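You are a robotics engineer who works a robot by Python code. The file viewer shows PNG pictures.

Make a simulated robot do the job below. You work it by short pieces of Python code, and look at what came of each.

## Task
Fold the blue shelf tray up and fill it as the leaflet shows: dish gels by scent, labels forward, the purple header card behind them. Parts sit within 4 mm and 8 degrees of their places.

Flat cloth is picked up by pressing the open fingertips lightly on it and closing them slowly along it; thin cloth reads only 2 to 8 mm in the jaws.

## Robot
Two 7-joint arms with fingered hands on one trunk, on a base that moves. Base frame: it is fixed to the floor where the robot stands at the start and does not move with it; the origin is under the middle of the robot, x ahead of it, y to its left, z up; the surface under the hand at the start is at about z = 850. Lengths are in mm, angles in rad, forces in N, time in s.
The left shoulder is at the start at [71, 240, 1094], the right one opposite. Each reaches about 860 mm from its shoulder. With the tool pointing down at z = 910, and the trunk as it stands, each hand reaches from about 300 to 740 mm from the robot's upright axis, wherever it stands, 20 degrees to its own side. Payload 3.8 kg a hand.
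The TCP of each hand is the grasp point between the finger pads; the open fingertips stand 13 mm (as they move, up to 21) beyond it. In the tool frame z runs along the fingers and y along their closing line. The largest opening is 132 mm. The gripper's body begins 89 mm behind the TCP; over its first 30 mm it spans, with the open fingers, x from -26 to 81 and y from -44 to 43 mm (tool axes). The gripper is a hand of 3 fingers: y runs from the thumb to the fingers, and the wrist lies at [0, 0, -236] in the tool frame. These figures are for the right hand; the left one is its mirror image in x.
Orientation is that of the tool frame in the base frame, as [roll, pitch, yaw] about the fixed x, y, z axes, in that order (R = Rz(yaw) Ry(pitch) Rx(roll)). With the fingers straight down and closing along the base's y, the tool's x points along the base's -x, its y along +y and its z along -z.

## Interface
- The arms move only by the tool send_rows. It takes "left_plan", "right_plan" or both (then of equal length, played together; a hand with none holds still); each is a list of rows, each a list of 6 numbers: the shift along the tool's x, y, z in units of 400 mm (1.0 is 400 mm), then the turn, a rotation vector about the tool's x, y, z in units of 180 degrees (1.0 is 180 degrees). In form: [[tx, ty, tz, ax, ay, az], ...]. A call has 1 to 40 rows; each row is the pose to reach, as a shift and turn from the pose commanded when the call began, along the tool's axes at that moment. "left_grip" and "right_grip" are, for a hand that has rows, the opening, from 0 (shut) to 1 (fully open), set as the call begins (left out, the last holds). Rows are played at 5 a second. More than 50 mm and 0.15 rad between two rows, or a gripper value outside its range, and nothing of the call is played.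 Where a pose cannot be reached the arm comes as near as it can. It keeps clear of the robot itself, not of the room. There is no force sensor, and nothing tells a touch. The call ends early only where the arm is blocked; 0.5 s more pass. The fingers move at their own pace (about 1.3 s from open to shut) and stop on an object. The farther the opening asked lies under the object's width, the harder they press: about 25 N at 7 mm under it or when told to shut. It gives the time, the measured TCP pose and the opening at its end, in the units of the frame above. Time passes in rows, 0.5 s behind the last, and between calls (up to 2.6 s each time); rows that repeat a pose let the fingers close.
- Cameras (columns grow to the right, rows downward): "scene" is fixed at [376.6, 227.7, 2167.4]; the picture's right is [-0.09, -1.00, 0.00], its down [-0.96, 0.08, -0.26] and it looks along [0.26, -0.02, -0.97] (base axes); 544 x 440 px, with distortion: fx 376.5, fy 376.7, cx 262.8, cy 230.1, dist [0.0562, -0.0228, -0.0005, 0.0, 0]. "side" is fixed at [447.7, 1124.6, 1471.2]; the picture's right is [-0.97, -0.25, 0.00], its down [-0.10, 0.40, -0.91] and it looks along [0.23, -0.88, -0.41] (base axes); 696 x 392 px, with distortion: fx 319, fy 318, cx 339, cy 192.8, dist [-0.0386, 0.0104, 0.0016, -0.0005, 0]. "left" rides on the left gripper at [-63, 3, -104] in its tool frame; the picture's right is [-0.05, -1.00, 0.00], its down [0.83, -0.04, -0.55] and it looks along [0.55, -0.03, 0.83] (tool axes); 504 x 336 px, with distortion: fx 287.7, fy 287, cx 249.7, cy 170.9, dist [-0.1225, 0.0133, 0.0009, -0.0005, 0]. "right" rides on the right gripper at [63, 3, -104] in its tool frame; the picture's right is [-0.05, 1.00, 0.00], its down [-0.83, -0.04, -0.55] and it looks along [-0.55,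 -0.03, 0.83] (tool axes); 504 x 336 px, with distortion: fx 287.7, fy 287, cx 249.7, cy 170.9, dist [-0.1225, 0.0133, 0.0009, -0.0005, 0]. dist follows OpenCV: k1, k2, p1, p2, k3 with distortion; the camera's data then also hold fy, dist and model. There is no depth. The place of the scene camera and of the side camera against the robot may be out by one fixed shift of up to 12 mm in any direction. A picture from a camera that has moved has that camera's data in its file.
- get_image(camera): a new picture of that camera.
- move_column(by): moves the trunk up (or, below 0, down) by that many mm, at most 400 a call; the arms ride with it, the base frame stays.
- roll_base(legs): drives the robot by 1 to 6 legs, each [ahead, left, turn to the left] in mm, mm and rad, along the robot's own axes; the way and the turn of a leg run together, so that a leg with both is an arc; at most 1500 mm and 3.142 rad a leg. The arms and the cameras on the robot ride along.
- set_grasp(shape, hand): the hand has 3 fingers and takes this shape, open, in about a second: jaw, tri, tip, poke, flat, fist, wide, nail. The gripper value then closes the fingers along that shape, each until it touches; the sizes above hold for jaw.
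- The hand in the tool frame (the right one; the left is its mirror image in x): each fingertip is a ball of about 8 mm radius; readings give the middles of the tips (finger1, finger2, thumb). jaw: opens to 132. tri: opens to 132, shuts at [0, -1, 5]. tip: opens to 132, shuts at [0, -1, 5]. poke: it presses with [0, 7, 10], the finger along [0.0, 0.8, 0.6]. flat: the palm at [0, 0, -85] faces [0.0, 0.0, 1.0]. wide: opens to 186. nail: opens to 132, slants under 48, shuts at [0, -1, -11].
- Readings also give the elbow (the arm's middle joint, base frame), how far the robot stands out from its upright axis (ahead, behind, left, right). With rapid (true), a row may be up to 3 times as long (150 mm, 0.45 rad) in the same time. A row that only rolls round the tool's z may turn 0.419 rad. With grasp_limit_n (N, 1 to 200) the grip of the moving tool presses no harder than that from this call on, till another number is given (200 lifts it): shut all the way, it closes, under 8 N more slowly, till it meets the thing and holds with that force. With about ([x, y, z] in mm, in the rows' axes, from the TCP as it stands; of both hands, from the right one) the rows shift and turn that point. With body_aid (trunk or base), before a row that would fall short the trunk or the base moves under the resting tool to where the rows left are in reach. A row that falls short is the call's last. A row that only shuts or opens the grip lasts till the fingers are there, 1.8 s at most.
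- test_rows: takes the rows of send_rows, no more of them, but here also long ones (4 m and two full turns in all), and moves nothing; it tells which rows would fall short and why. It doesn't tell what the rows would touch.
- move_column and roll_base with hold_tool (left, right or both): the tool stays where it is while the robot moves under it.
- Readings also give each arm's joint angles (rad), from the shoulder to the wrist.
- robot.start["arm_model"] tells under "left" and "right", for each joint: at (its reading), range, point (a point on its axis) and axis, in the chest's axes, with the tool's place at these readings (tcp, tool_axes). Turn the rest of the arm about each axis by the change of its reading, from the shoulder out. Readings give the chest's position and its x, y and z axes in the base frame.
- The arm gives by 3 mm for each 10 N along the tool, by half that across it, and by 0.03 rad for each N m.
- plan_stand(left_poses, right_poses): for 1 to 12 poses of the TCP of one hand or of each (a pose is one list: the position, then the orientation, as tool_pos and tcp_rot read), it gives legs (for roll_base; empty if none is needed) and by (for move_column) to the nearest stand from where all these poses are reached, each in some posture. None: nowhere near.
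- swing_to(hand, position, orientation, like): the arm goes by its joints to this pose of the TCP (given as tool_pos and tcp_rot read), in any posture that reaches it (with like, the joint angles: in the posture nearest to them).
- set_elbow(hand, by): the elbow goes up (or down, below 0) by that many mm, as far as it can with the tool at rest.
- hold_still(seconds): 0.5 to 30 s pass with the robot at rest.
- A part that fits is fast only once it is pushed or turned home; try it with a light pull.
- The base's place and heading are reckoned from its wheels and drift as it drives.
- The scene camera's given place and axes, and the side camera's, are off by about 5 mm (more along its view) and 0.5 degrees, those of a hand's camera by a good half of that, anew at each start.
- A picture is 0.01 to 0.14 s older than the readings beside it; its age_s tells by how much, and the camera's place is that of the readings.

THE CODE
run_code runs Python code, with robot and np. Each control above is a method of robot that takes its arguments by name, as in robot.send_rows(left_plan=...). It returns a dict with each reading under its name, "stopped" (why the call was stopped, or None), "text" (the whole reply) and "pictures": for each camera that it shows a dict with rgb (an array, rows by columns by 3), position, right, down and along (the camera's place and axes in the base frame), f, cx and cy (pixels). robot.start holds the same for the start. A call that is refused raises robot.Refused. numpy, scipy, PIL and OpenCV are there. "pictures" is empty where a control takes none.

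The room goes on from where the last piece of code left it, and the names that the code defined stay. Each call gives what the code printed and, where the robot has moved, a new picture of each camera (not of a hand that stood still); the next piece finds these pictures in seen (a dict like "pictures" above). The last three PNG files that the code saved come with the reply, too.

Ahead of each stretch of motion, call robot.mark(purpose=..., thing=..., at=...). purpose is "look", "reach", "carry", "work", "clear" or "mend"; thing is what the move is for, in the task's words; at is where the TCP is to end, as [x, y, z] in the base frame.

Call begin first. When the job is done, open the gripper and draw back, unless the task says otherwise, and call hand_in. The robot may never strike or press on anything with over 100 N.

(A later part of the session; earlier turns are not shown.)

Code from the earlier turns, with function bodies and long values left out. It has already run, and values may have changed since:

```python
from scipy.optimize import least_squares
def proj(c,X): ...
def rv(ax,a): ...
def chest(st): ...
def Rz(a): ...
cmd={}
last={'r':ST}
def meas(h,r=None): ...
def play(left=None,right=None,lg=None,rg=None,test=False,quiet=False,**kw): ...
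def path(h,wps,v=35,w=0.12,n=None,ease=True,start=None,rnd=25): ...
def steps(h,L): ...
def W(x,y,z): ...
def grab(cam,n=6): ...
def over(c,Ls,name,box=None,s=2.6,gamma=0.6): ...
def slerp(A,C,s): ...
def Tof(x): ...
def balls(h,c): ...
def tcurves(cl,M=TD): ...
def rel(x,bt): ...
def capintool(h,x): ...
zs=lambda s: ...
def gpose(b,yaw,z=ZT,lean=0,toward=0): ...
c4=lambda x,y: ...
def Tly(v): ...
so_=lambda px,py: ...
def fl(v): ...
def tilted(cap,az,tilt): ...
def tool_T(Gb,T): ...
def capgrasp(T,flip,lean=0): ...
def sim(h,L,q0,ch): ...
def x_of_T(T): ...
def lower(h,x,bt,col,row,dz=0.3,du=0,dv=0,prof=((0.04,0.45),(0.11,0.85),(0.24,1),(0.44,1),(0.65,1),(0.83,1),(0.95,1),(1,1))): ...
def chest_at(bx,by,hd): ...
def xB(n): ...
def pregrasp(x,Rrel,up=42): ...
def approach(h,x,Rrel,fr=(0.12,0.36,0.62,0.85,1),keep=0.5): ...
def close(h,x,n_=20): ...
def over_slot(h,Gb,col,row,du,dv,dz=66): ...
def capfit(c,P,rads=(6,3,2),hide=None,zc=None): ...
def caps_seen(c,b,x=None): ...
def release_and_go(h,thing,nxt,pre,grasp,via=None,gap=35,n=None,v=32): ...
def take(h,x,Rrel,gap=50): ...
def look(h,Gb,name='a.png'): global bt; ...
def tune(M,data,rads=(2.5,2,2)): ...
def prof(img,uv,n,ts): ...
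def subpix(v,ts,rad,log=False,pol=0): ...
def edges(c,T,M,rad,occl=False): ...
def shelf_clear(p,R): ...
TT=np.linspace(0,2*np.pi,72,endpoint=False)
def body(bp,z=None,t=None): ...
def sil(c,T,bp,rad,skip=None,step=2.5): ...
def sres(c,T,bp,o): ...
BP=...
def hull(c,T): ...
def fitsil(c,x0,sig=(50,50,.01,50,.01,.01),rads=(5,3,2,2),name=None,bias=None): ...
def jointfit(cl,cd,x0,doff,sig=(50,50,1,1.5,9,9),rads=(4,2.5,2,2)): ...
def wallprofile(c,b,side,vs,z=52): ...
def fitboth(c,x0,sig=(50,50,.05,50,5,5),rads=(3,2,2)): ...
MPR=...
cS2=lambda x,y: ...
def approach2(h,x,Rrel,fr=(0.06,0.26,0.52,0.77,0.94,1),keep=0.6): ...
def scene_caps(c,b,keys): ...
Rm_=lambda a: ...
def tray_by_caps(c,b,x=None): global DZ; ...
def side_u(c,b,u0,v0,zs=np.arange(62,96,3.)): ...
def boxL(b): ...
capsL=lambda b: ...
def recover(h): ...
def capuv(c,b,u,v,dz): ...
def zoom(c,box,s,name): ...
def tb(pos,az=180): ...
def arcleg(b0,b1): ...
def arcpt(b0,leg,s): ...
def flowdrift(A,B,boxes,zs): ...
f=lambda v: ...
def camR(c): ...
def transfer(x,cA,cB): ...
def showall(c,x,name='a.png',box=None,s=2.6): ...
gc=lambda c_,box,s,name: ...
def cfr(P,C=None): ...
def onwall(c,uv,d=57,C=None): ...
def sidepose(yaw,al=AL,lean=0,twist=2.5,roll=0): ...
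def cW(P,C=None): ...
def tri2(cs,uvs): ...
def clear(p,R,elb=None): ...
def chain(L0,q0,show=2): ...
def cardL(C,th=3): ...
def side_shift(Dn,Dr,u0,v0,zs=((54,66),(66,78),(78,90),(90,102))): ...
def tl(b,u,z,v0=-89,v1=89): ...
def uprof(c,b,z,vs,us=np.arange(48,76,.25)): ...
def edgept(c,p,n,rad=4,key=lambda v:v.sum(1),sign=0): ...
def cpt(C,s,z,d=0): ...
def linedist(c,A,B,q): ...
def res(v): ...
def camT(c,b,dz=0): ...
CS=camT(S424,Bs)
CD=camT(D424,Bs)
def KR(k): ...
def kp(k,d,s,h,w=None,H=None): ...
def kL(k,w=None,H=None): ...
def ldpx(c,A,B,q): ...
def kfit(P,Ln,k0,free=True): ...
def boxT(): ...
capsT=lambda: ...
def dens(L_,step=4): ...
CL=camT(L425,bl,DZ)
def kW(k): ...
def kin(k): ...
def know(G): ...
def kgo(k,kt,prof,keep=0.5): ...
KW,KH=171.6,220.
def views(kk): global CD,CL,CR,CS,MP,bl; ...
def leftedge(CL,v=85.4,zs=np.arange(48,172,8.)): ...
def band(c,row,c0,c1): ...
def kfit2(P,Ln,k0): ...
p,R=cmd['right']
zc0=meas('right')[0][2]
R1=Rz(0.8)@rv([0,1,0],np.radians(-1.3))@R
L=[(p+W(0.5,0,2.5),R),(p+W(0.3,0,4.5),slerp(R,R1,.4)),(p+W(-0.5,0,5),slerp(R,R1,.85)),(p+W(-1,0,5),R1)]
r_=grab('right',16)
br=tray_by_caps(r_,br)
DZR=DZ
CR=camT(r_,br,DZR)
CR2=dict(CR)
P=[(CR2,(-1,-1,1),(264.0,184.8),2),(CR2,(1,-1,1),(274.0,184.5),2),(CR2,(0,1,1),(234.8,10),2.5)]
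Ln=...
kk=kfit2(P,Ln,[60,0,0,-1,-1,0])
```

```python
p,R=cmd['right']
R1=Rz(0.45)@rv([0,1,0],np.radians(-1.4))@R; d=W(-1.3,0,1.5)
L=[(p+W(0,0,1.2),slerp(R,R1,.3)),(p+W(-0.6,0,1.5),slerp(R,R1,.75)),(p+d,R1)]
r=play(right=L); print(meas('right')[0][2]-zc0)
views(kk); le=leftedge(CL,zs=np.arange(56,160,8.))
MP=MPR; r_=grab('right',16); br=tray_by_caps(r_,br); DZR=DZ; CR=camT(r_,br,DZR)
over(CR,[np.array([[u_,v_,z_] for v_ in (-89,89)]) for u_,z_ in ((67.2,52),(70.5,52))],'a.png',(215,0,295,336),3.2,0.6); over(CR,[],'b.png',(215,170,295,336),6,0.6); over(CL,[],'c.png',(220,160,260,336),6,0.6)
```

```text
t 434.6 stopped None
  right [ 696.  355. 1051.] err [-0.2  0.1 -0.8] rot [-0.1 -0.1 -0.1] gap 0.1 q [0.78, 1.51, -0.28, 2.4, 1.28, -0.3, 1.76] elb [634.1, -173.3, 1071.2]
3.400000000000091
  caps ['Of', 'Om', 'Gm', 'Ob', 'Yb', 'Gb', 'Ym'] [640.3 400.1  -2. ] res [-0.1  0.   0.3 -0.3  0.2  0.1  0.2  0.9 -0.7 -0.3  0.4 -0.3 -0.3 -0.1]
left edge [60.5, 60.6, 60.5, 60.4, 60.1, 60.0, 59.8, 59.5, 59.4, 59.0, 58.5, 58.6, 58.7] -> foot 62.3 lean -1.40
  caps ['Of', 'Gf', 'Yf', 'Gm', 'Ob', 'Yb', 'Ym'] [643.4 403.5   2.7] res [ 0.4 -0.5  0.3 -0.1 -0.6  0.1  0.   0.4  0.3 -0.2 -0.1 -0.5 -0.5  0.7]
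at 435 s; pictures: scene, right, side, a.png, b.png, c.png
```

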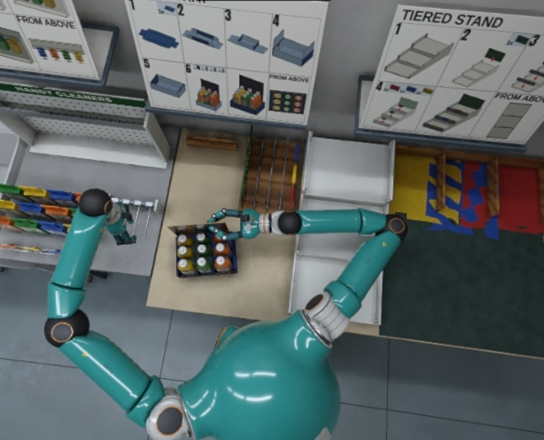

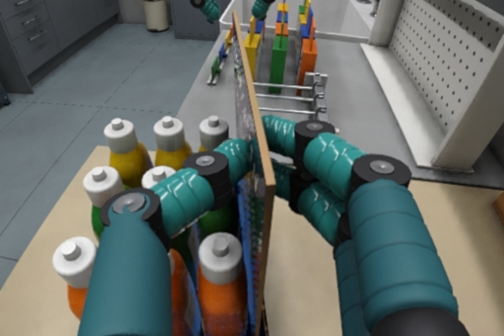

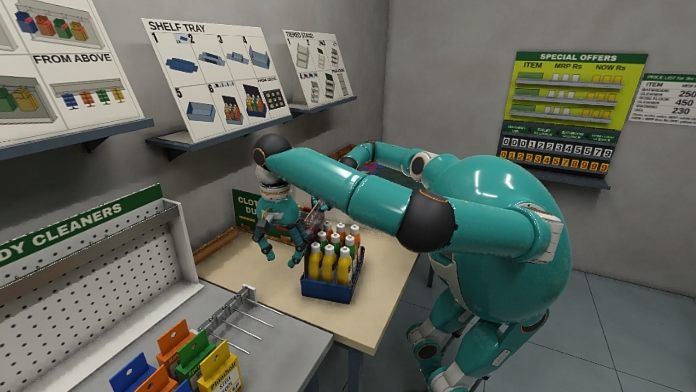

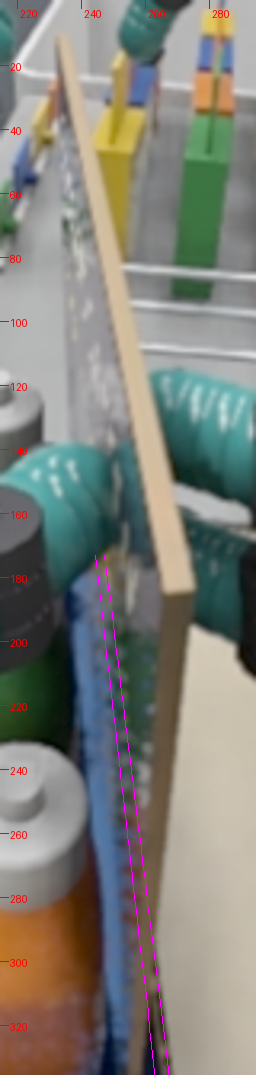

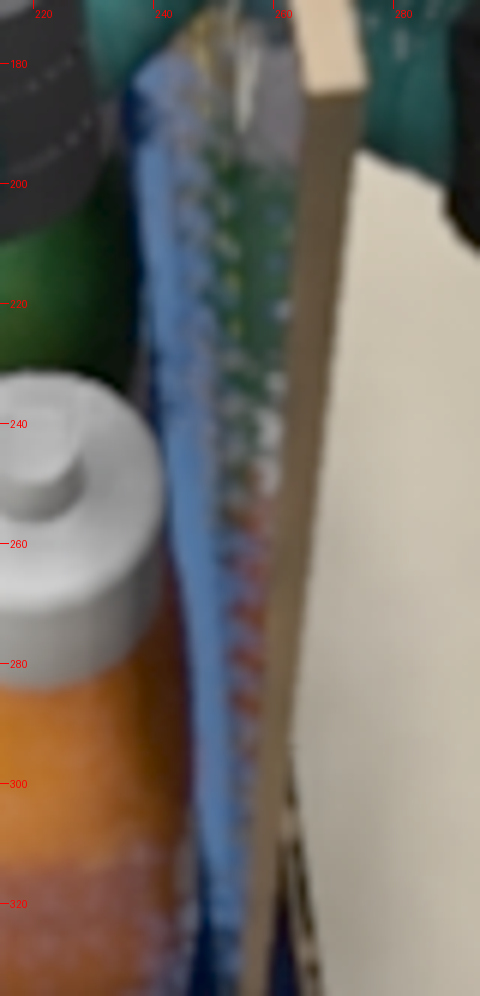

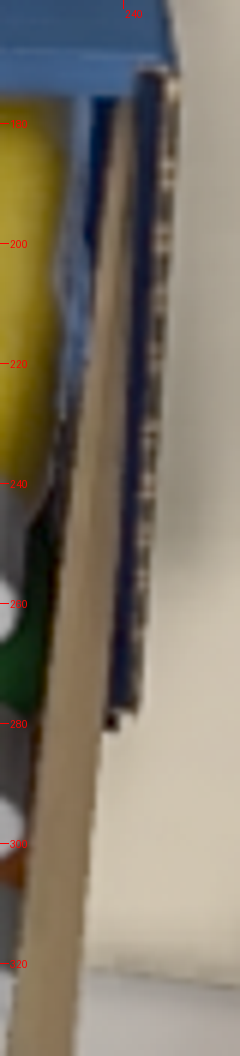

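```python
def kfit3(P,Ln,k0,z=0.8,v0=0):
    def f(v):
        k=np.r_[v[:2],z,v[2:4],0]; o=[(v[1]-v0)/0.7]
        for c_,key,uv,sg in P: o+=list((proj(c_,kp(k,*key,KW,KH))-uv)/sg)
        for c_,ka,kb,uv,sg in Ln: o.append(ldpx(c_,kp(k,*ka,KW,KH),kp(k,*kb,KW,KH),np.array(uv,float))/sg)
        return np.array(o)
    s=least_squares(f,[k0[0],k0[1],k0[3],k0[4]],loss='soft_l1'); sd=np.sqrt(np.diag(np.linalg.inv(s.jac.T@s.jac)))
    k=np.r_[s.x[:2],z,s.x[2:4],0]; print('u,v,yaw,lean',np.round(s.x,2).tolist(),'sd',np.round(sd,2).tolist(),'corners L %.1f R %.1f'%(kp(k,0,1,0)[0],kp(k,0,-1,0)[0]),'at Ob shoulder %.1f'%kp(k,0,-58/85.8,100/220)[0]); print(np.round(s.fun,1)); return k
CR2=dict(CR); CR2['position']=CR['position']+W(-0.7,0,0)
P=[(CR2,(-1,-1,1),(265.5,185),(2,8)),(CR2,(1,-1,1),(275.3,184.5),(2,8)),(CR2,(0,1,1),(233.6,10),(1.5,6))]
LnR=[(CR2,(-1,-1,0),(-1,-1,1),(254.3,333),.6),(CR2,(1,-1,0),(1,-1,1),(258.4,333),.6),(CR2,(1,-1,0),(1,-1,1),(265.4,260),.7),(CR2,(-1,-1,0),(-1,-1,1),(260.5,243),.8),
    (CR2,(-1,-1,0),(-1,1,0),(237.4,205),.8),(CR2,(-1,-1,0),(-1,1,0),(246.8,318),1.0)]
LnL=[(CL,(-1,1,0),(-1,1,1),(238.7,182),.4),(CL,(-1,1,0),(-1,1,1),(231.6,240),.5),(CL,(-1,1,0),(-1,1,1),(226.6,280),.5),(CL,(-1,1,0),(-1,1,1),(221.3,330),.5),
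    (CL,(1,-1,0),(1,-1,1),(236.0,285),.5),(CL,(1,-1,0),(1,-1,1),(232.6,330),.5),(CL,(1,-1,0),(1,1,0),(241.8,200),.8),(CL,(1,-1,0),(1,1,0),(239.8,240),.8)]
kfit3(P,LnR,kk,z=3.8); kfit3([],LnL,kk,z=3.8); kk=kfit3(P,LnR+LnL,kk,z=3.8)
over(CR2,kL(kk,KW,KH),'a.png',(215,170,295,336),6,0.6); over(CL,kL(kk,KW,KH),'b.png',(215,160,260,336),6,0.6)
```

```text
u,v,yaw,lean [61.31, 0.19, 0.66, -2.25] sd [0.59, 0.72, 0.3, 0.19] corners L 60.3 R 62.3 at Ob shoulder 58.0
[ 0.3 -0.5  0.8 -0.8  0.8 -0.5  0.8  0.5  1.  -1.1 -0.4 -0.2 -2.1]
u,v,yaw,lean [62.85, 0.0, 0.16, -2.37] sd [0.45, 0.7, 0.2, 0.18] corners L 62.6 R 63.1 at Ob shoulder 58.8
[ 0.  -0.3  0.1  0.7 -0.4  0.5 -0.4  0.  -0. ]
u,v,yaw,lean [62.55, 0.34, 0.06, -2.34] sd [0.36, 0.76, 0.1, 0.13] corners L 62.5 R 62.6 at Ob shoulder 58.4
[ 0.5 -0.6  0.7 -0.9  0.7  1.2  0.8  0.   0.5 -1.2 -0.4 -2.3 -2.8 -0.6 -0.1  0.5 -0.5 -0.1 -1.   0.3  0.3]
at 435 s; pictures: a.png, b.png
```

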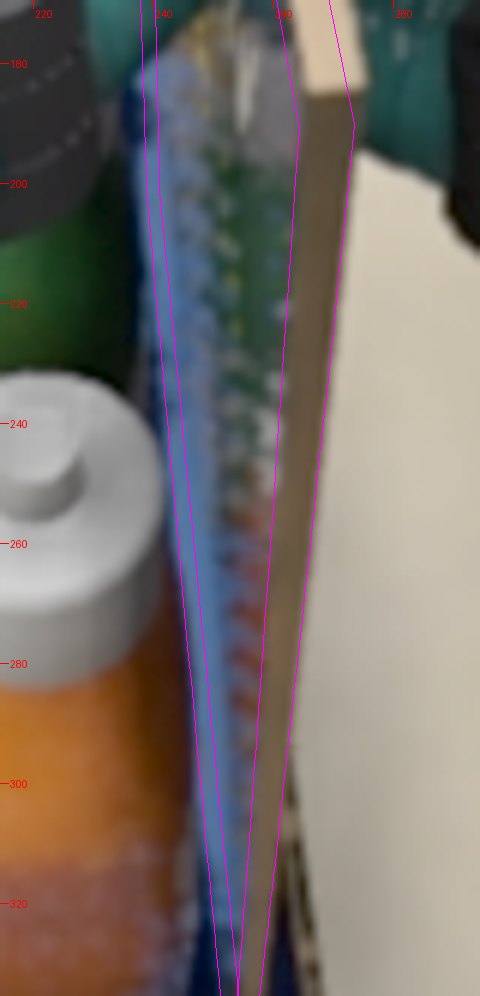

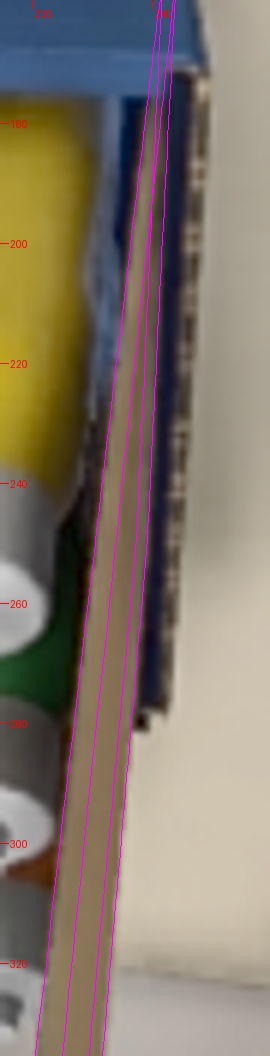

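```python
p,R=cmd['right']
R1=Rz(-0.55)@rv([0,1,0],np.radians(0.55))@R; d=W(0.9,0,-5.0)
L=[(p+W(0.3,0,-0.8),slerp(R,R1,.5)),(p+W(0.7,0,-2.2),R1),(p+W(0.9,0,-3.9),R1),(p+d,R1)]
r=play(right=L); print(meas('right')[0][2]-zc0)
views(kk)
MP=MPR; r_=grab('right',16); br=tray_by_caps(r_,br); DZR=DZ; CR=camT(r_,br,DZR)
over(CR,[np.array([[u_,v_,z_] for v_ in (-89,89)]) for u_,z_ in ((67.2,52),(70.5,52))],'a.png',(215,0,295,336),3.2,0.6); over(CR,[],'b.png',(215,170,295,336),6,0.6); over(CL,[],'c.png',(215,160,260,336),6,0.6)
```

```text
t 435.7 stopped None
  right [ 697.1  355.7 1046.3] err [-0.   0.8 -0.5] rot [ 0.   0.1 -0.1] gap 0.1 q [0.77, 1.48, -0.27, 2.4, 1.25, -0.32, 1.78] elb [632.8, -172.0, 1063.2]
-1.2999999999999545
  caps ['Of', 'Om', 'Gm', 'Ob', 'Yb', 'Gb', 'Ym'] [640.4 400.2  -1.8] res [-0.1  0.   0.1 -0.3  0.1  0.2  0.   1.  -0.4 -0.1  0.4 -0.8 -0.3 -0. ]
  caps ['Of', 'Gf', 'Yf', 'Gm', 'Ob', 'Yb', 'Ym'] [643.5 403.3   3. ] res [ 0.4 -0.4  0.5  0.  -0.5  0.2  0.   0.3  0.  -0.4  0.1 -0.4 -0.5  0.7]
at 436 s; pictures: scene, right, side, a.png, b.png, c.png
```

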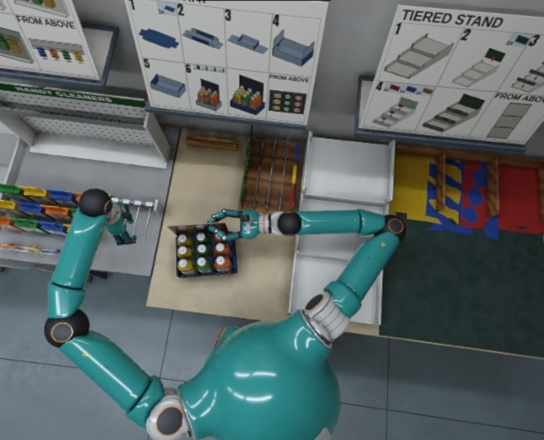

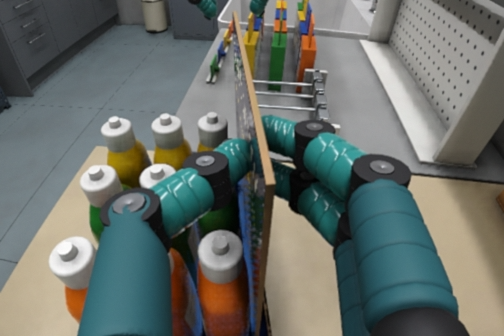

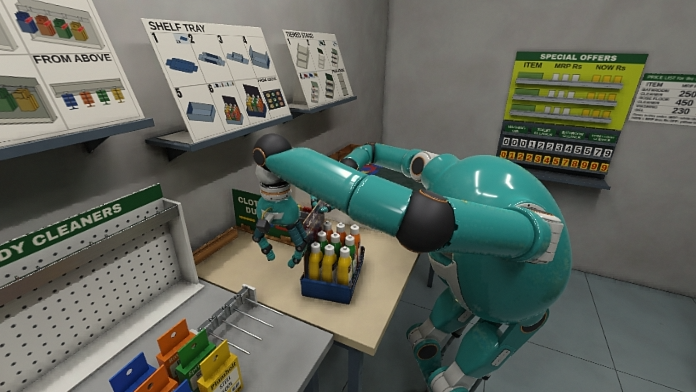

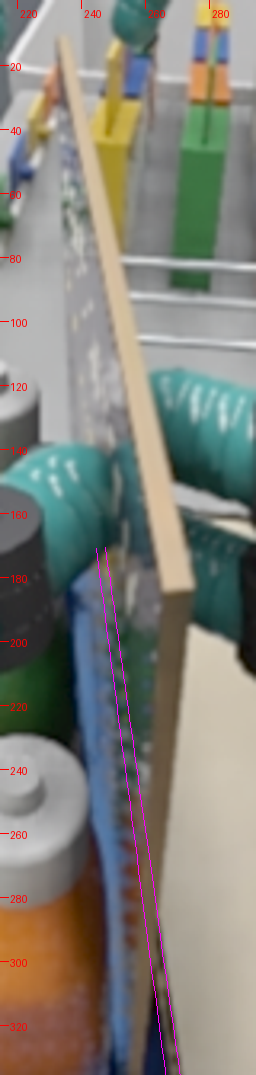

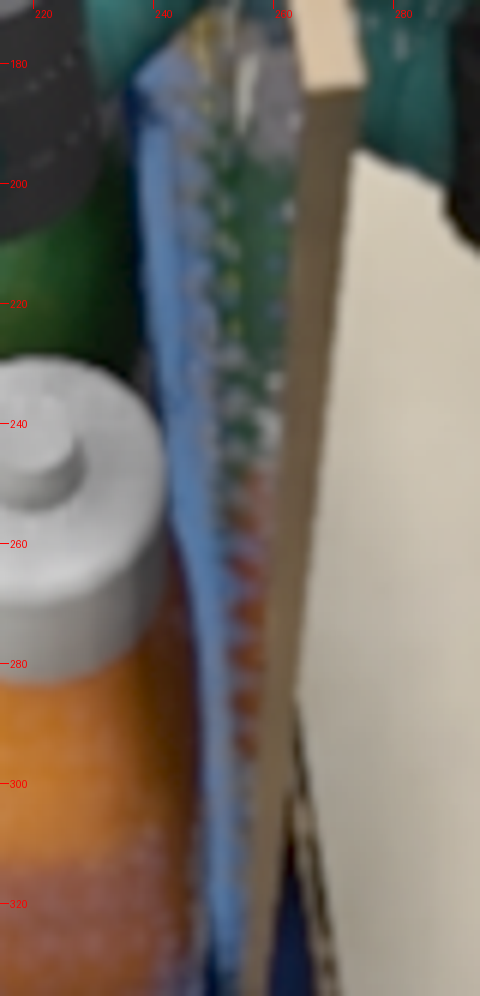

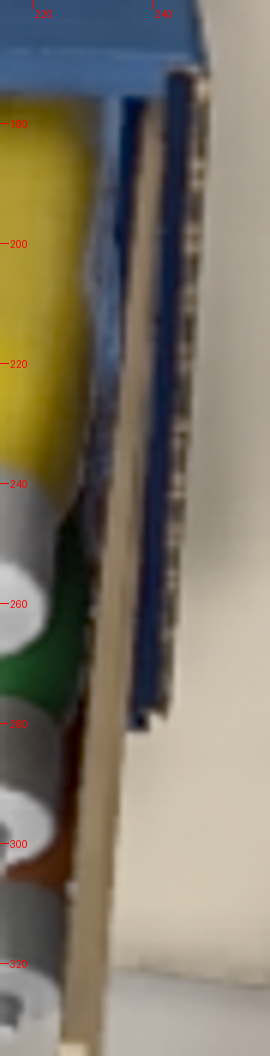

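```python
CR2=dict(CR); CR2['position']=CR['position']+W(-0.7,0,0)
P=[(CR2,(-1,-1,1),(265.0,184.3),(2,8)),(CR2,(1,-1,1),(275.0,184),(2,8)),(CR2,(0,1,1),(234.0,10.5),(1.5,6))]
LnR=[(CR2,(-1,-1,0),(-1,-1,1),(254.6,333),.6),(CR2,(1,-1,0),(1,-1,1),(258.8,333),.6),(CR2,(1,-1,0),(1,-1,1),(265.8,260),.7),(CR2,(-1,-1,0),(-1,-1,1),(260.5,243),.8),
    (CR2,(-1,-1,0),(-1,1,0),(237.6,205),.8),(CR2,(-1,-1,0),(-1,1,0),(248.8,318),1.0)]
LnL=[(CL,(-1,1,0),(-1,1,1),(238.2,182),.4),(CL,(-1,1,0),(-1,1,1),(233.2,240),.5),(CL,(-1,1,0),(-1,1,1),(229.2,280),.5),(CL,(-1,1,0),(-1,1,1),(225.3,330),.5),
    (CL,(1,-1,0),(1,-1,1),(235.0,285),.5),(CL,(1,-1,0),(1,-1,1),(231.8,330),.5),(CL,(1,-1,0),(1,1,0),(240.6,200),.8),(CL,(1,-1,0),(1,1,0),(238.3,240),.8)]
kfit3(P,LnR,kk,z=0.8); kfit3([],LnL,kk,z=0.8); kk=kfit3(P,LnR+LnL,kk,z=0.8); print(proj(CL,kp(kk,0,1,1,KW,KH)))
over(CL,kL(kk,KW,KH),'b.png',(215,160,260,336),6,0.6)
```

```text
u,v,yaw,lean [59.9, 0.17, -0.08, -1.55] sd [0.57, 0.7, 0.33, 0.16] corners L 60.0 R 59.8 at Ob shoulder 57.1
[ 0.2 -0.3  0.6 -0.6  0.6 -0.7  0.4  0.3  0.8 -0.8 -0.3 -0.5 -0.4]
u,v,yaw,lean [60.7, 0.0, -0.39, -1.36] sd [0.44, 0.7, 0.18, 0.17] corners L 61.3 R 60.1 at Ob shoulder 57.9
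[ 0.   0.2 -0.3  0.6 -0.3  0.   0.2  0.3  0.3]
u,v,yaw,lean [60.7, 0.39, -0.6, -1.5] sd [0.37, 0.78, 0.11, 0.13] corners L 61.6 R 59.8 at Ob shoulder 57.4
[ 0.6 -0.1  0.5 -0.3  0.5  0.9  0.4  0.3  0.7 -1.2 -0.7 -2.1 -0.7  0.6 -0.4  0.2 -1.1 -0.7 -0.9  0.3  0.5]
[226.9 331.1]
at 436 s; pictures: b.png
```

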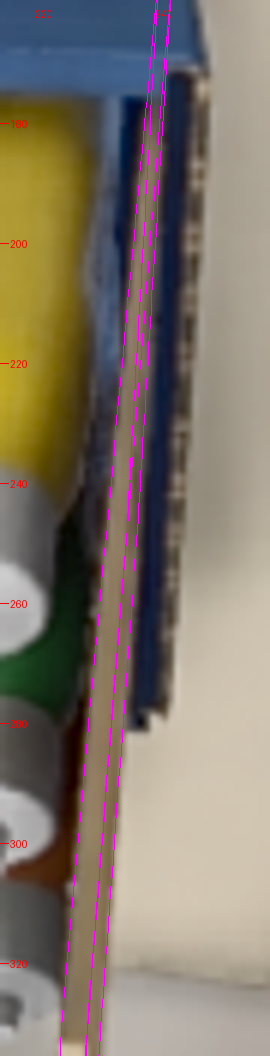

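```python
p,R=cmd['right']
robot.mark(purpose='clear',thing='purple header card',at=(p+W(0,-90,30)).tolist())
r=play(right=[(p,R)],rg=20/132)
views(kk)
MP=MPR; r_=grab('right',16); br=tray_by_caps(r_,br); DZR=DZ; CR=camT(r_,br,DZR)
over(CR,balls('right',r_)*0,'a.png',(170,0,330,336),3.2,0.6); over(CR,[],'b.png',(215,170,295,336),6,0.6); over(CL,[],'c.png',(215,160,260,336),6,0.6)
```

```text
t 437.0 stopped None
  right [ 697.2  355.7 1046.3] err [ 0.1  0.8 -0.5] rot [ 0.   0.1 -0.1] gap 19.2 q [0.77, 1.48, -0.27, 2.4, 1.24, -0.31, 1.78] elb [633.5, -169.6, 1064.2]
  caps ['Of', 'Om', 'Gm', 'Ob', 'Yb', 'Gb', 'Ym'] [640.3 400.2  -1.9] res [-0.  -0.1  0.2 -0.3  0.2  0.3 -0.1  0.8 -0.4 -0.3  0.4 -0.2 -0.3 -0.1]
  caps ['Of', 'Gf', 'Yf', 'Yb', 'Ym'] [643.3 403.7   2.6] res [ 0.5 -0.5  0.4 -0.1 -0.6  0.1  0.1 -0.1 -0.4  0.6]
at 437 s; pictures: scene, right, side, a.png, b.png, c.png
```

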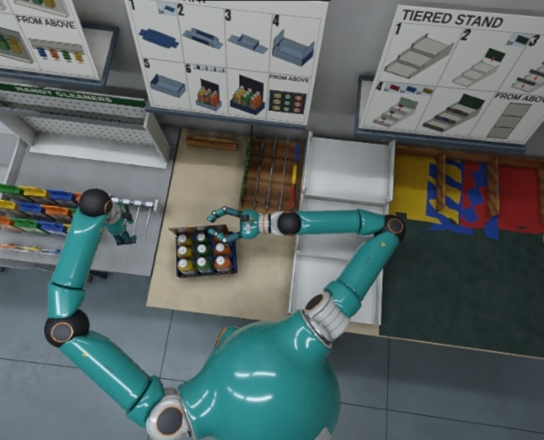

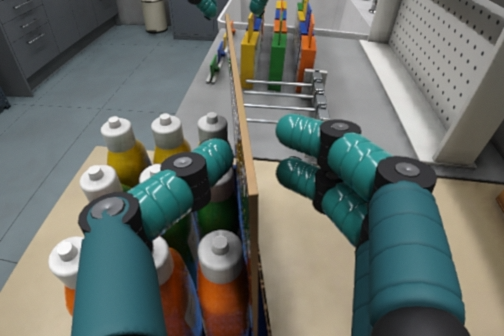

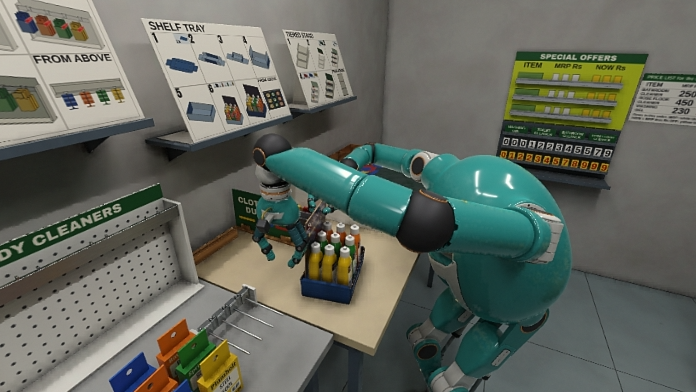

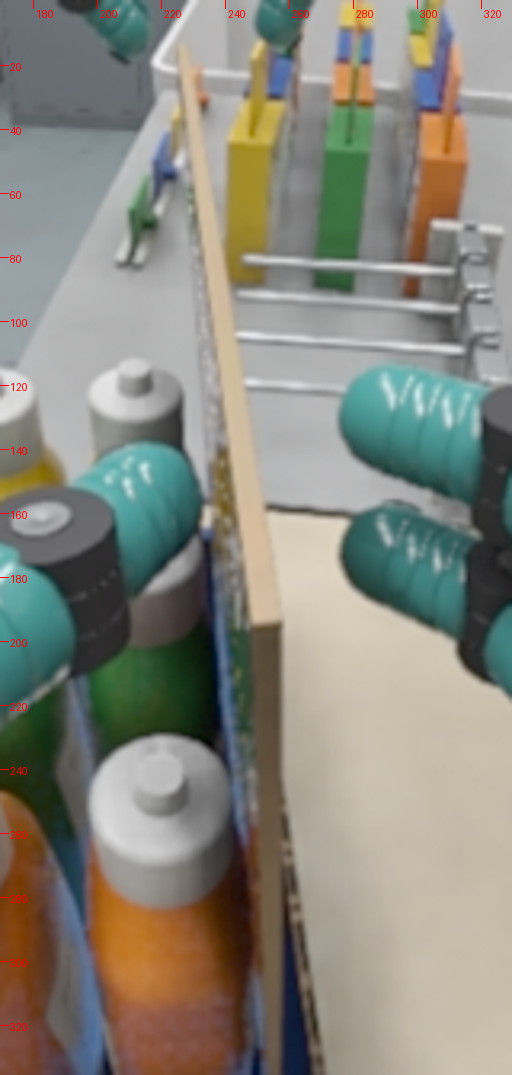

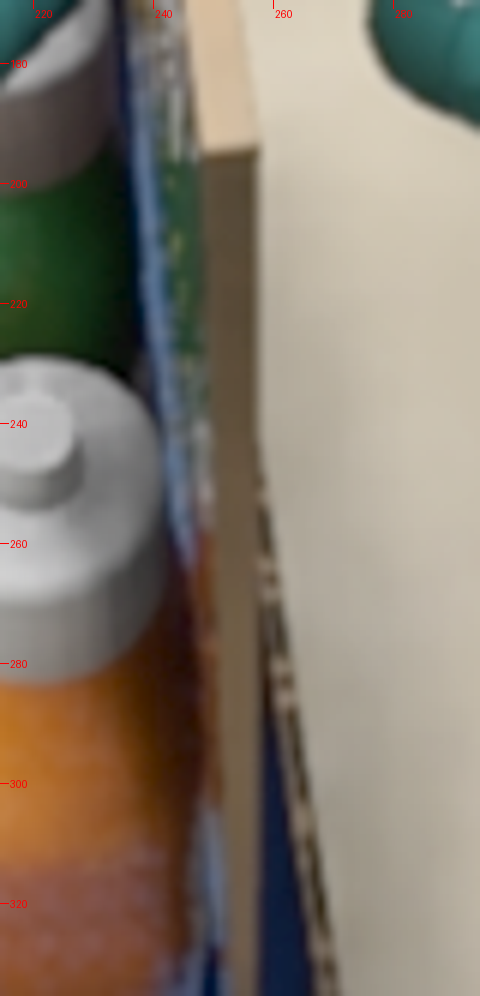

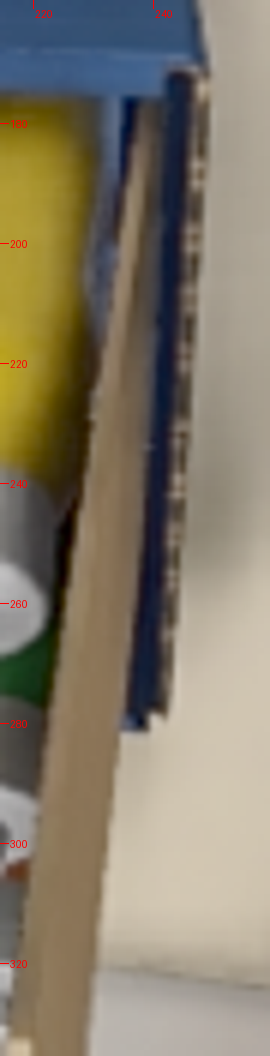

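```python
CR2=dict(CR); CR2['position']=CR['position']+W(-0.7,0,0)
P=[(CR2,(-1,-1,1),(248.0,195.0),(2,5)),(CR2,(1,-1,1),(257.6,194.3),(2,5)),(CR2,(0,1,1),(226.6,13),(1.5,4)),(CL,(0,1,1),(218,332.5),(.6,1.5))]
LnR=[(CR2,(-1,-1,0),(-1,-1,1),(253.4,333),.6),(CR2,(1,-1,0),(1,-1,1),(257.7,333),.6),(CR2,(1,-1,0),(1,-1,1),(257.7,235),.7),(CR2,(-1,-1,0),(-1,-1,1),(250.0,243),.8),
    (CR2,(-1,-1,0),(-1,1,0),(237.6,205),.8),(CR2,(-1,-1,0),(-1,1,0),(248.6,318),1.0)]
LnL=[(CL,(-1,1,0),(-1,1,1),(237.2,182),.4),(CL,(-1,1,0),(-1,1,1),(228.7,240),.5),(CL,(-1,1,0),(-1,1,1),(223.0,280),.5),(CL,(-1,1,0),(-1,1,1),(216.6,328),.5),
    (CL,(1,-1,0),(1,-1,1),(234.3,285),.5),(CL,(1,-1,0),(1,-1,1),(229.8,330),.5),(CL,(1,-1,0),(1,1,0),(240.8,200),.8),(CL,(1,-1,0),(1,1,0),(238.3,240),.8)]
kfit3(P[3:],LnL,kk,z=0.8); kk=kfit3(P,LnR+LnL,kk,z=0.8)
print('centre',kp(kk,0,0,.5))
for z in (2,10,20,40,60,70,80,90,95,100,105,110,115): P_=body(BP,np.full(72,float(z)),TT)[0]; print(z,np.round([P_[:,0].min(),P_[:,0].max(),P_[:,1].max()],1),end='; ')
print(BP)
over(CL,kL(kk,KW,KH),'b.png',(205,160,260,336),6,0.6); over(CS,kL(kk,KW,KH),'a.png',(155,195,245,285),11,0.6); over(CD,kL(kk,KW,KH),'c.png',(270,185,380,310),8)
```

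```text
u,v,yaw,lean [61.44, -0.22, -0.17, -2.92] sd [0.44, 0.73, 0.18, 0.16] corners L 61.7 R 61.2 at Ob shoulder 56.1
[-0.3  0.3 -1.1 -0.3  0.2  0.2 -0.4  0.1 -0.2  0.  -0.4]
u,v,yaw,lean [61.4, -0.66, -0.28, -2.99] sd [0.34, 0.88, 0.08, 0.11] corners L 61.8 R 61.0 at Ob shoulder 55.8
[-0.9  0.2 -0.6  0.2 -0.6  0.6  0.2 -0.  -0.9  0.3  0.8 -0.3 -0.2 -2.  -1.7 -0.1  0.1  0.1 -0.7 -0.3 -0.8  0.  -0.3]
centre [ 55.5  -0.6 113.1]
2 [-15.8  15.8  24.6]; 10 [-17.4  17.4  26.1]; 20 [-17.5  17.5  26.1]; 40 [-17.4  17.4  25.8]; 60 [-17.1  17.1  25.3]; 70 [-16.9  16.9  24.9]; 80 [-16.5  16.5  24.3]; 90 [-16.2  16.2  23.6]; 95 [-16.2  16.2  23.4]; 100 [-16.2  16.2  23.3]; 105 [-16.2  16.2  23.2]; 110 [-15.8  15.8  22.4]; 115 [-14.5  14.5  20.3]; [24.3 26.1 26.1 25.8 24.9 23.4 23.2 19.8 10.9 15.5 17.2 17.5 17.4 16.9 16.2 16.2 14.3 10.9  3.2  3.3  2.7]
at 437 s; pictures: b.png, a.png, c.png
```

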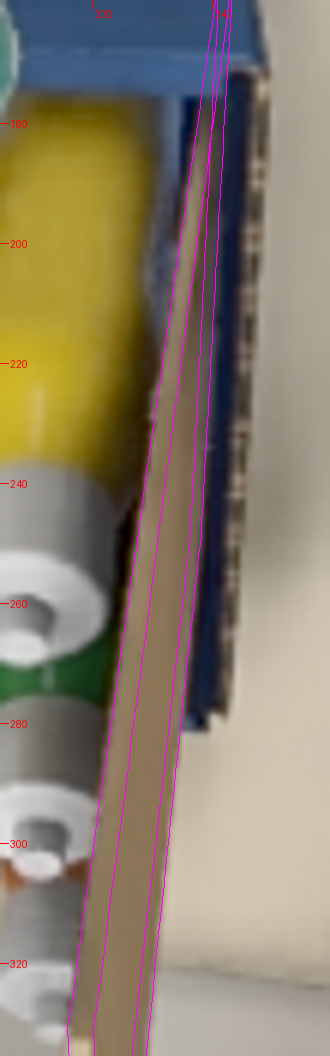

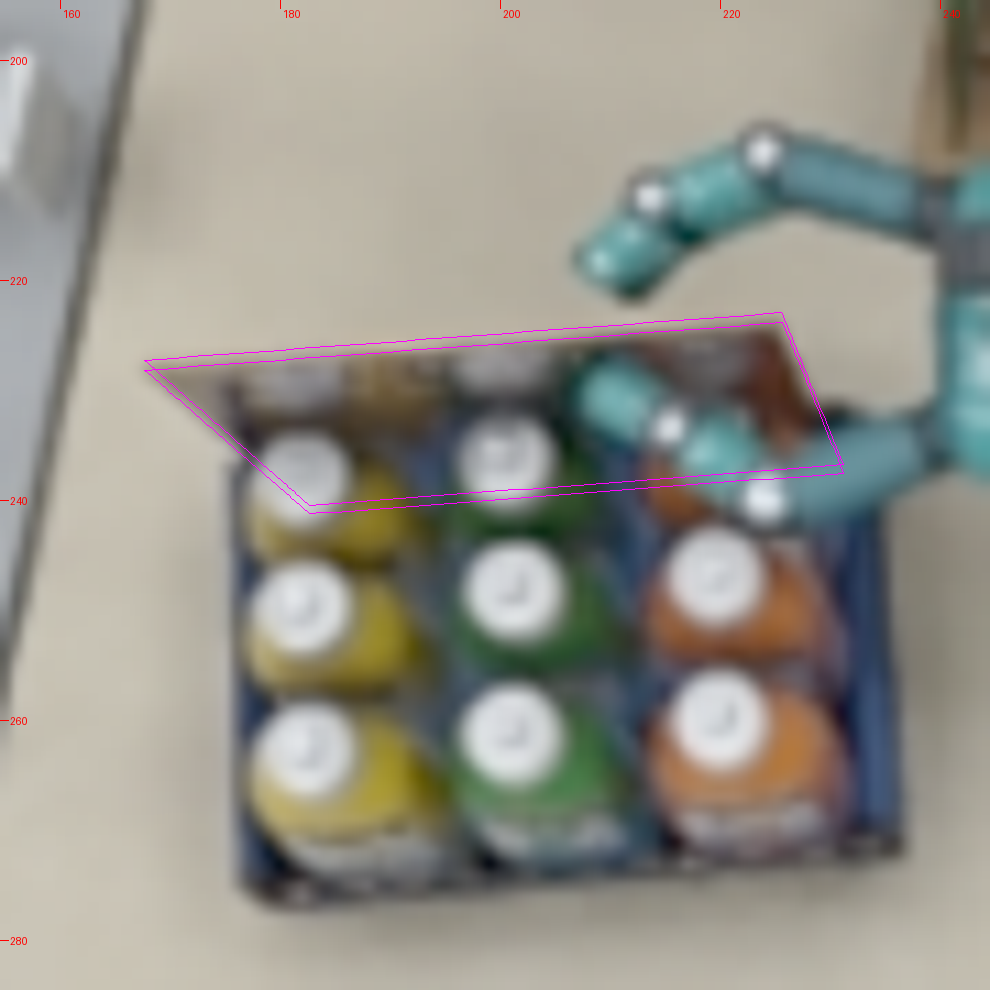

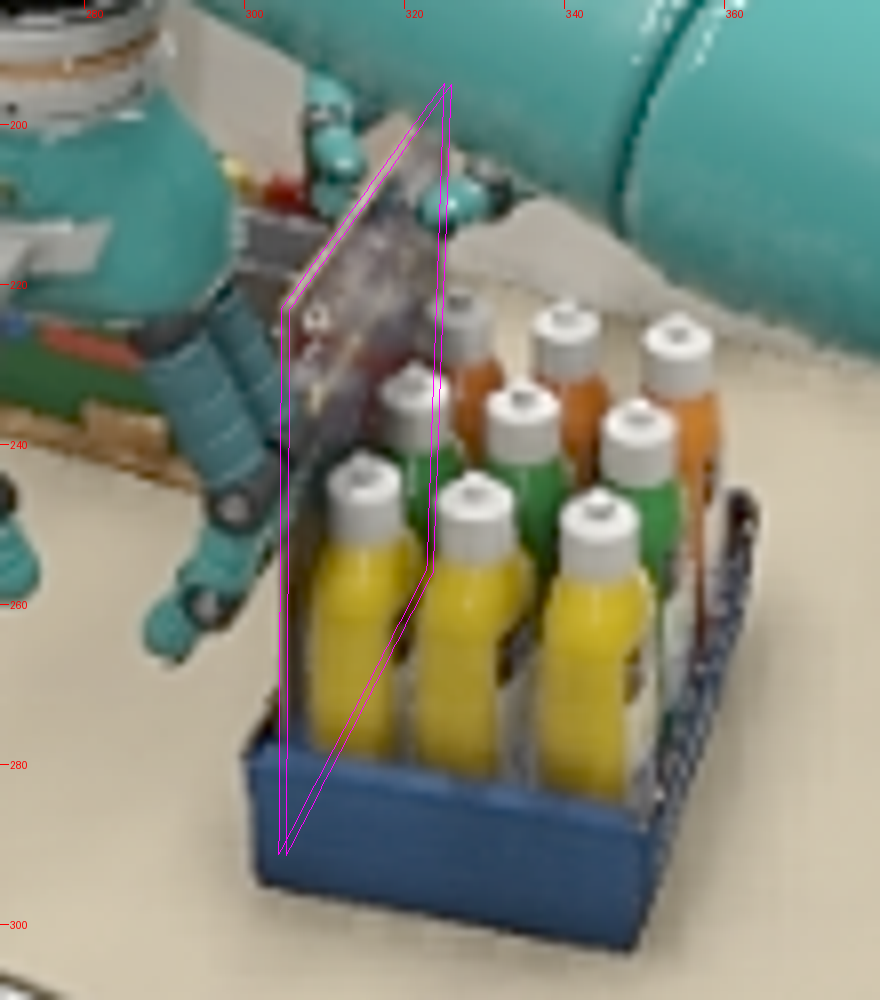

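```python
p,R=cmd['right']
robot.mark(purpose='work',thing='purple header card',at=np.round(p+W(5,0,0),1).tolist())
R1=rv([0,1,0],np.radians(2.0))@R
L=[(p+W(5,0,0)*a,slerp(R,R1,a)) for a in (.15,.4,.65,.85,1)]
r=play(right=L,rg=8/132); print(r['right_fingertips'])
def topleft(CL):
    a=CL['rgb'].astype('f4'); row=a[334:336,205:255].mean(0); kx=row[:,0]-row[:,2]; xs=np.arange(205,254,.05); kx=np.interp(xs,np.arange(205,255),row.sum(1)*(kx>25)); m=kx>kx.max()*.85; return round(float(xs[m].mean()),2)
views(kk); print(topleft(CL))
MP=MPR; r_=grab('right',16); br=tray_by_caps(r_,br); DZR=DZ; CR=camT(r_,br,DZR)
over(CR,[],'a.png',(170,0,330,336),3.2,0.6); over(CR,[],'b.png',(205,100,305,240),8,0.6); over(CL,kL(np.r_[kk[:4],0,0],KW,KH),'c.png',(215,160,260,336),6,0.6)
```

```text
t 438.4 stopped None
  right [ 703.   354.9 1046.6] err [ 0.9 -0.  -0.2] rot [-0.3  0.  -0.2] gap 9.7 q [0.78, 1.51, -0.3, 2.39, 1.32, -0.29, 1.75] elb [632.5, -171.8, 1071.5]
[[12.4, 11.9, 4.8], [-12.7, 12.7, 5.3], [-1.0, -13.8, 4.0]]
  caps ['Of', 'Om', 'Gm', 'Ob', 'Yb', 'Gb', 'Ym'] [640.4 400.1  -1.9] res [-0.1  0.   0.2 -0.2  0.1  0.2  0.1  1.  -0.4 -0.1  0.4 -0.8 -0.3 -0. ]
236.03
  caps ['Of', 'Gf', 'Yf', 'Gm', 'Yb', 'Ym'] [643.7 402.9   1.8] res [ 0.6 -0.6  0.4 -0.  -0.5 -0.1  0.1  0.1 -0.1 -0.1 -0.5  0.8]
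at 438 s; pictures: scene, right, side, a.png, b.png, c.png
```

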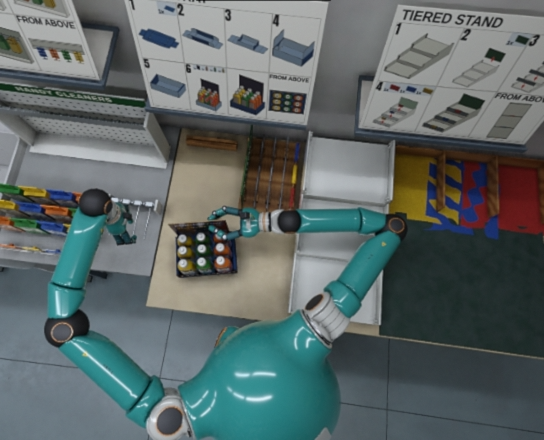

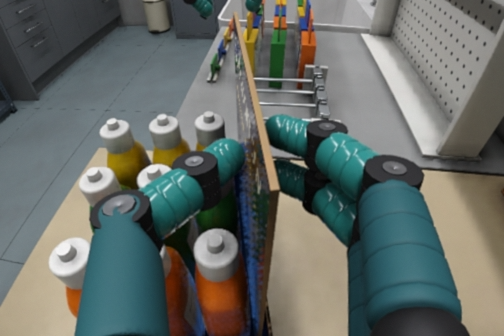

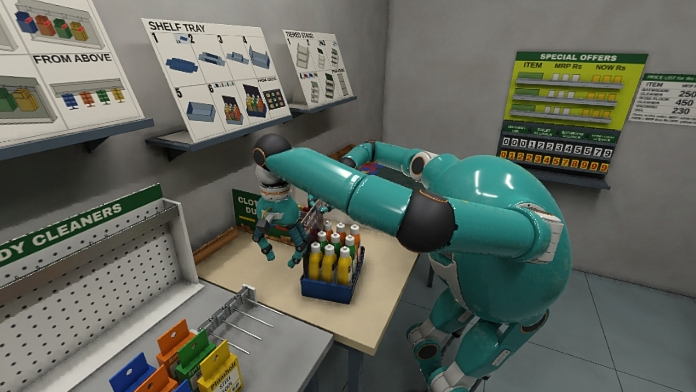

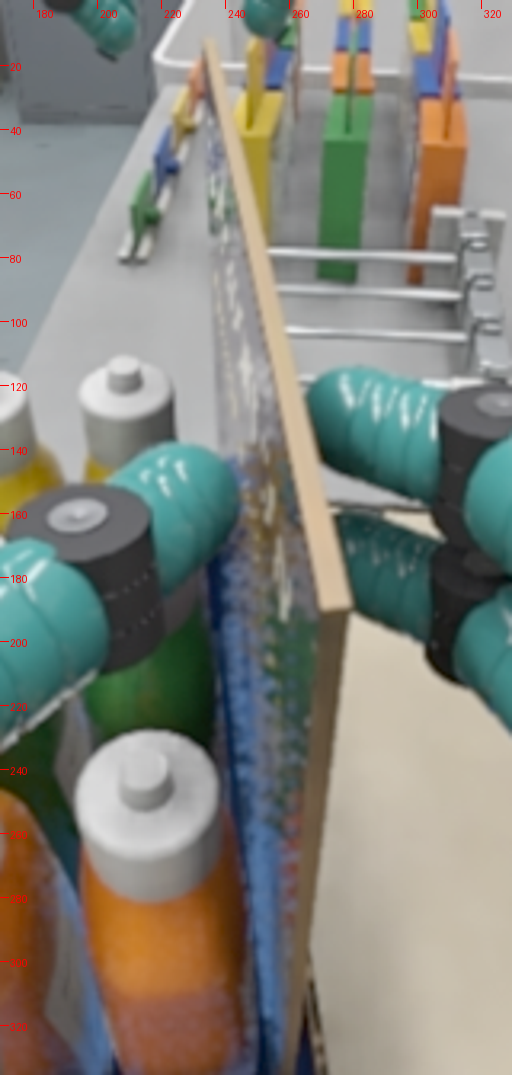

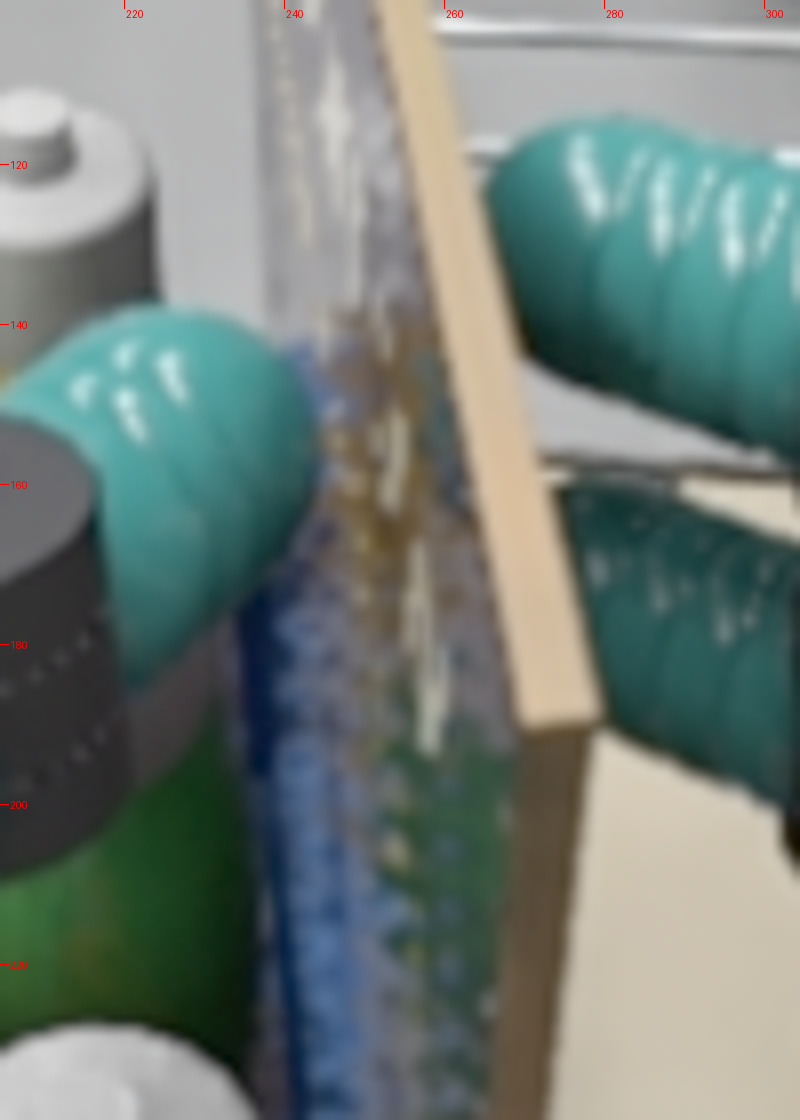

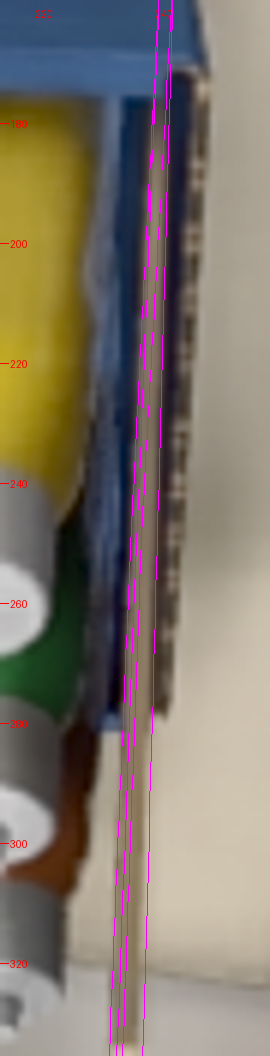

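```python
p,R=cmd['right']
L=path('right',[(p+W(0,-18,20),R),(p+W(3,-45,58),R),(p+W(30,-95,100),R)],v=22,rnd=12); print(len(L),steps('right',L))
t=play(right=L,test=True)
o=sim('right',L,last['r']['right_joint angles'],chest(last['r'])); print(np.round(o[-1][0],2).tolist(),o[-1][2][3],clear(*L[-1],o[-1][2][3]))
robot.mark(purpose='clear',thing='purple header card',at=np.round(L[-1][0],1).tolist())
r=play(right=[(p,R)],rg=60/132)
views(kk); print(topleft(CL)); over(CR,[],'b.png'); over(CL,kL(np.r_[kk[:4],0,0],KW,KH),'a.png',(215,160,260,336),6,0.6)
```

```text
9 (np.float64(20.41823156048771), 1.9449295206368524e-16)
every row is in reach
right fingertips at the last pose, as now bent (base frame): [[744.0, 266.0, 1158.0], [745.0, 261.0, 1134.0], [719.0, 265.0, 1145.0]]
[0.36, 1.47, 0.53, 2.22, 2.13, -0.68, 1.17] [ 587.  -210.8 1062.4] {'wall': 302, 'shelf': 136, 'br': 182, 'green': 1000000000}
t 439.4 stopped None
  right [ 703.   354.8 1046.6] err [ 0.9 -0.1 -0.2] rot [-0.3  0.1 -0.2] gap 59.6 q [0.78, 1.51, -0.3, 2.39, 1.32, -0.29, 1.75] elb [632.5, -171.8, 1071.5]
  caps ['Of', 'Om', 'Gm', 'Ob', 'Yb', 'Gb', 'Ym'] [640.4 400.2  -1.9] res [-0.1 -0.1  0.   0.2  0.2  0.  -0.   0.7 -0.3 -0.2  0.4 -0.7 -0.2 -0. ]
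code281:7: RuntimeWarning: Mean of empty slice.
  a=CL['rgb'].astype('f4'); row=a[334:336,205:255].mean(0); kx=row[:,0]-row[:,2]; xs=np.arange(205,254,.05); kx=np.interp(xs,np.arange(205,255),row.sum(1)*(kx>25)); m=kx>kx.max()*.85; return round(float(xs[m].mean()),2)
numpy/_core/_methods.py:144: RuntimeWarning: invalid value encountered in scalar divide
  ret = ret.dtype.type(ret / rcount)
nan
at 439 s; pictures: scene, right, side, c.png, b.png, a.png
```

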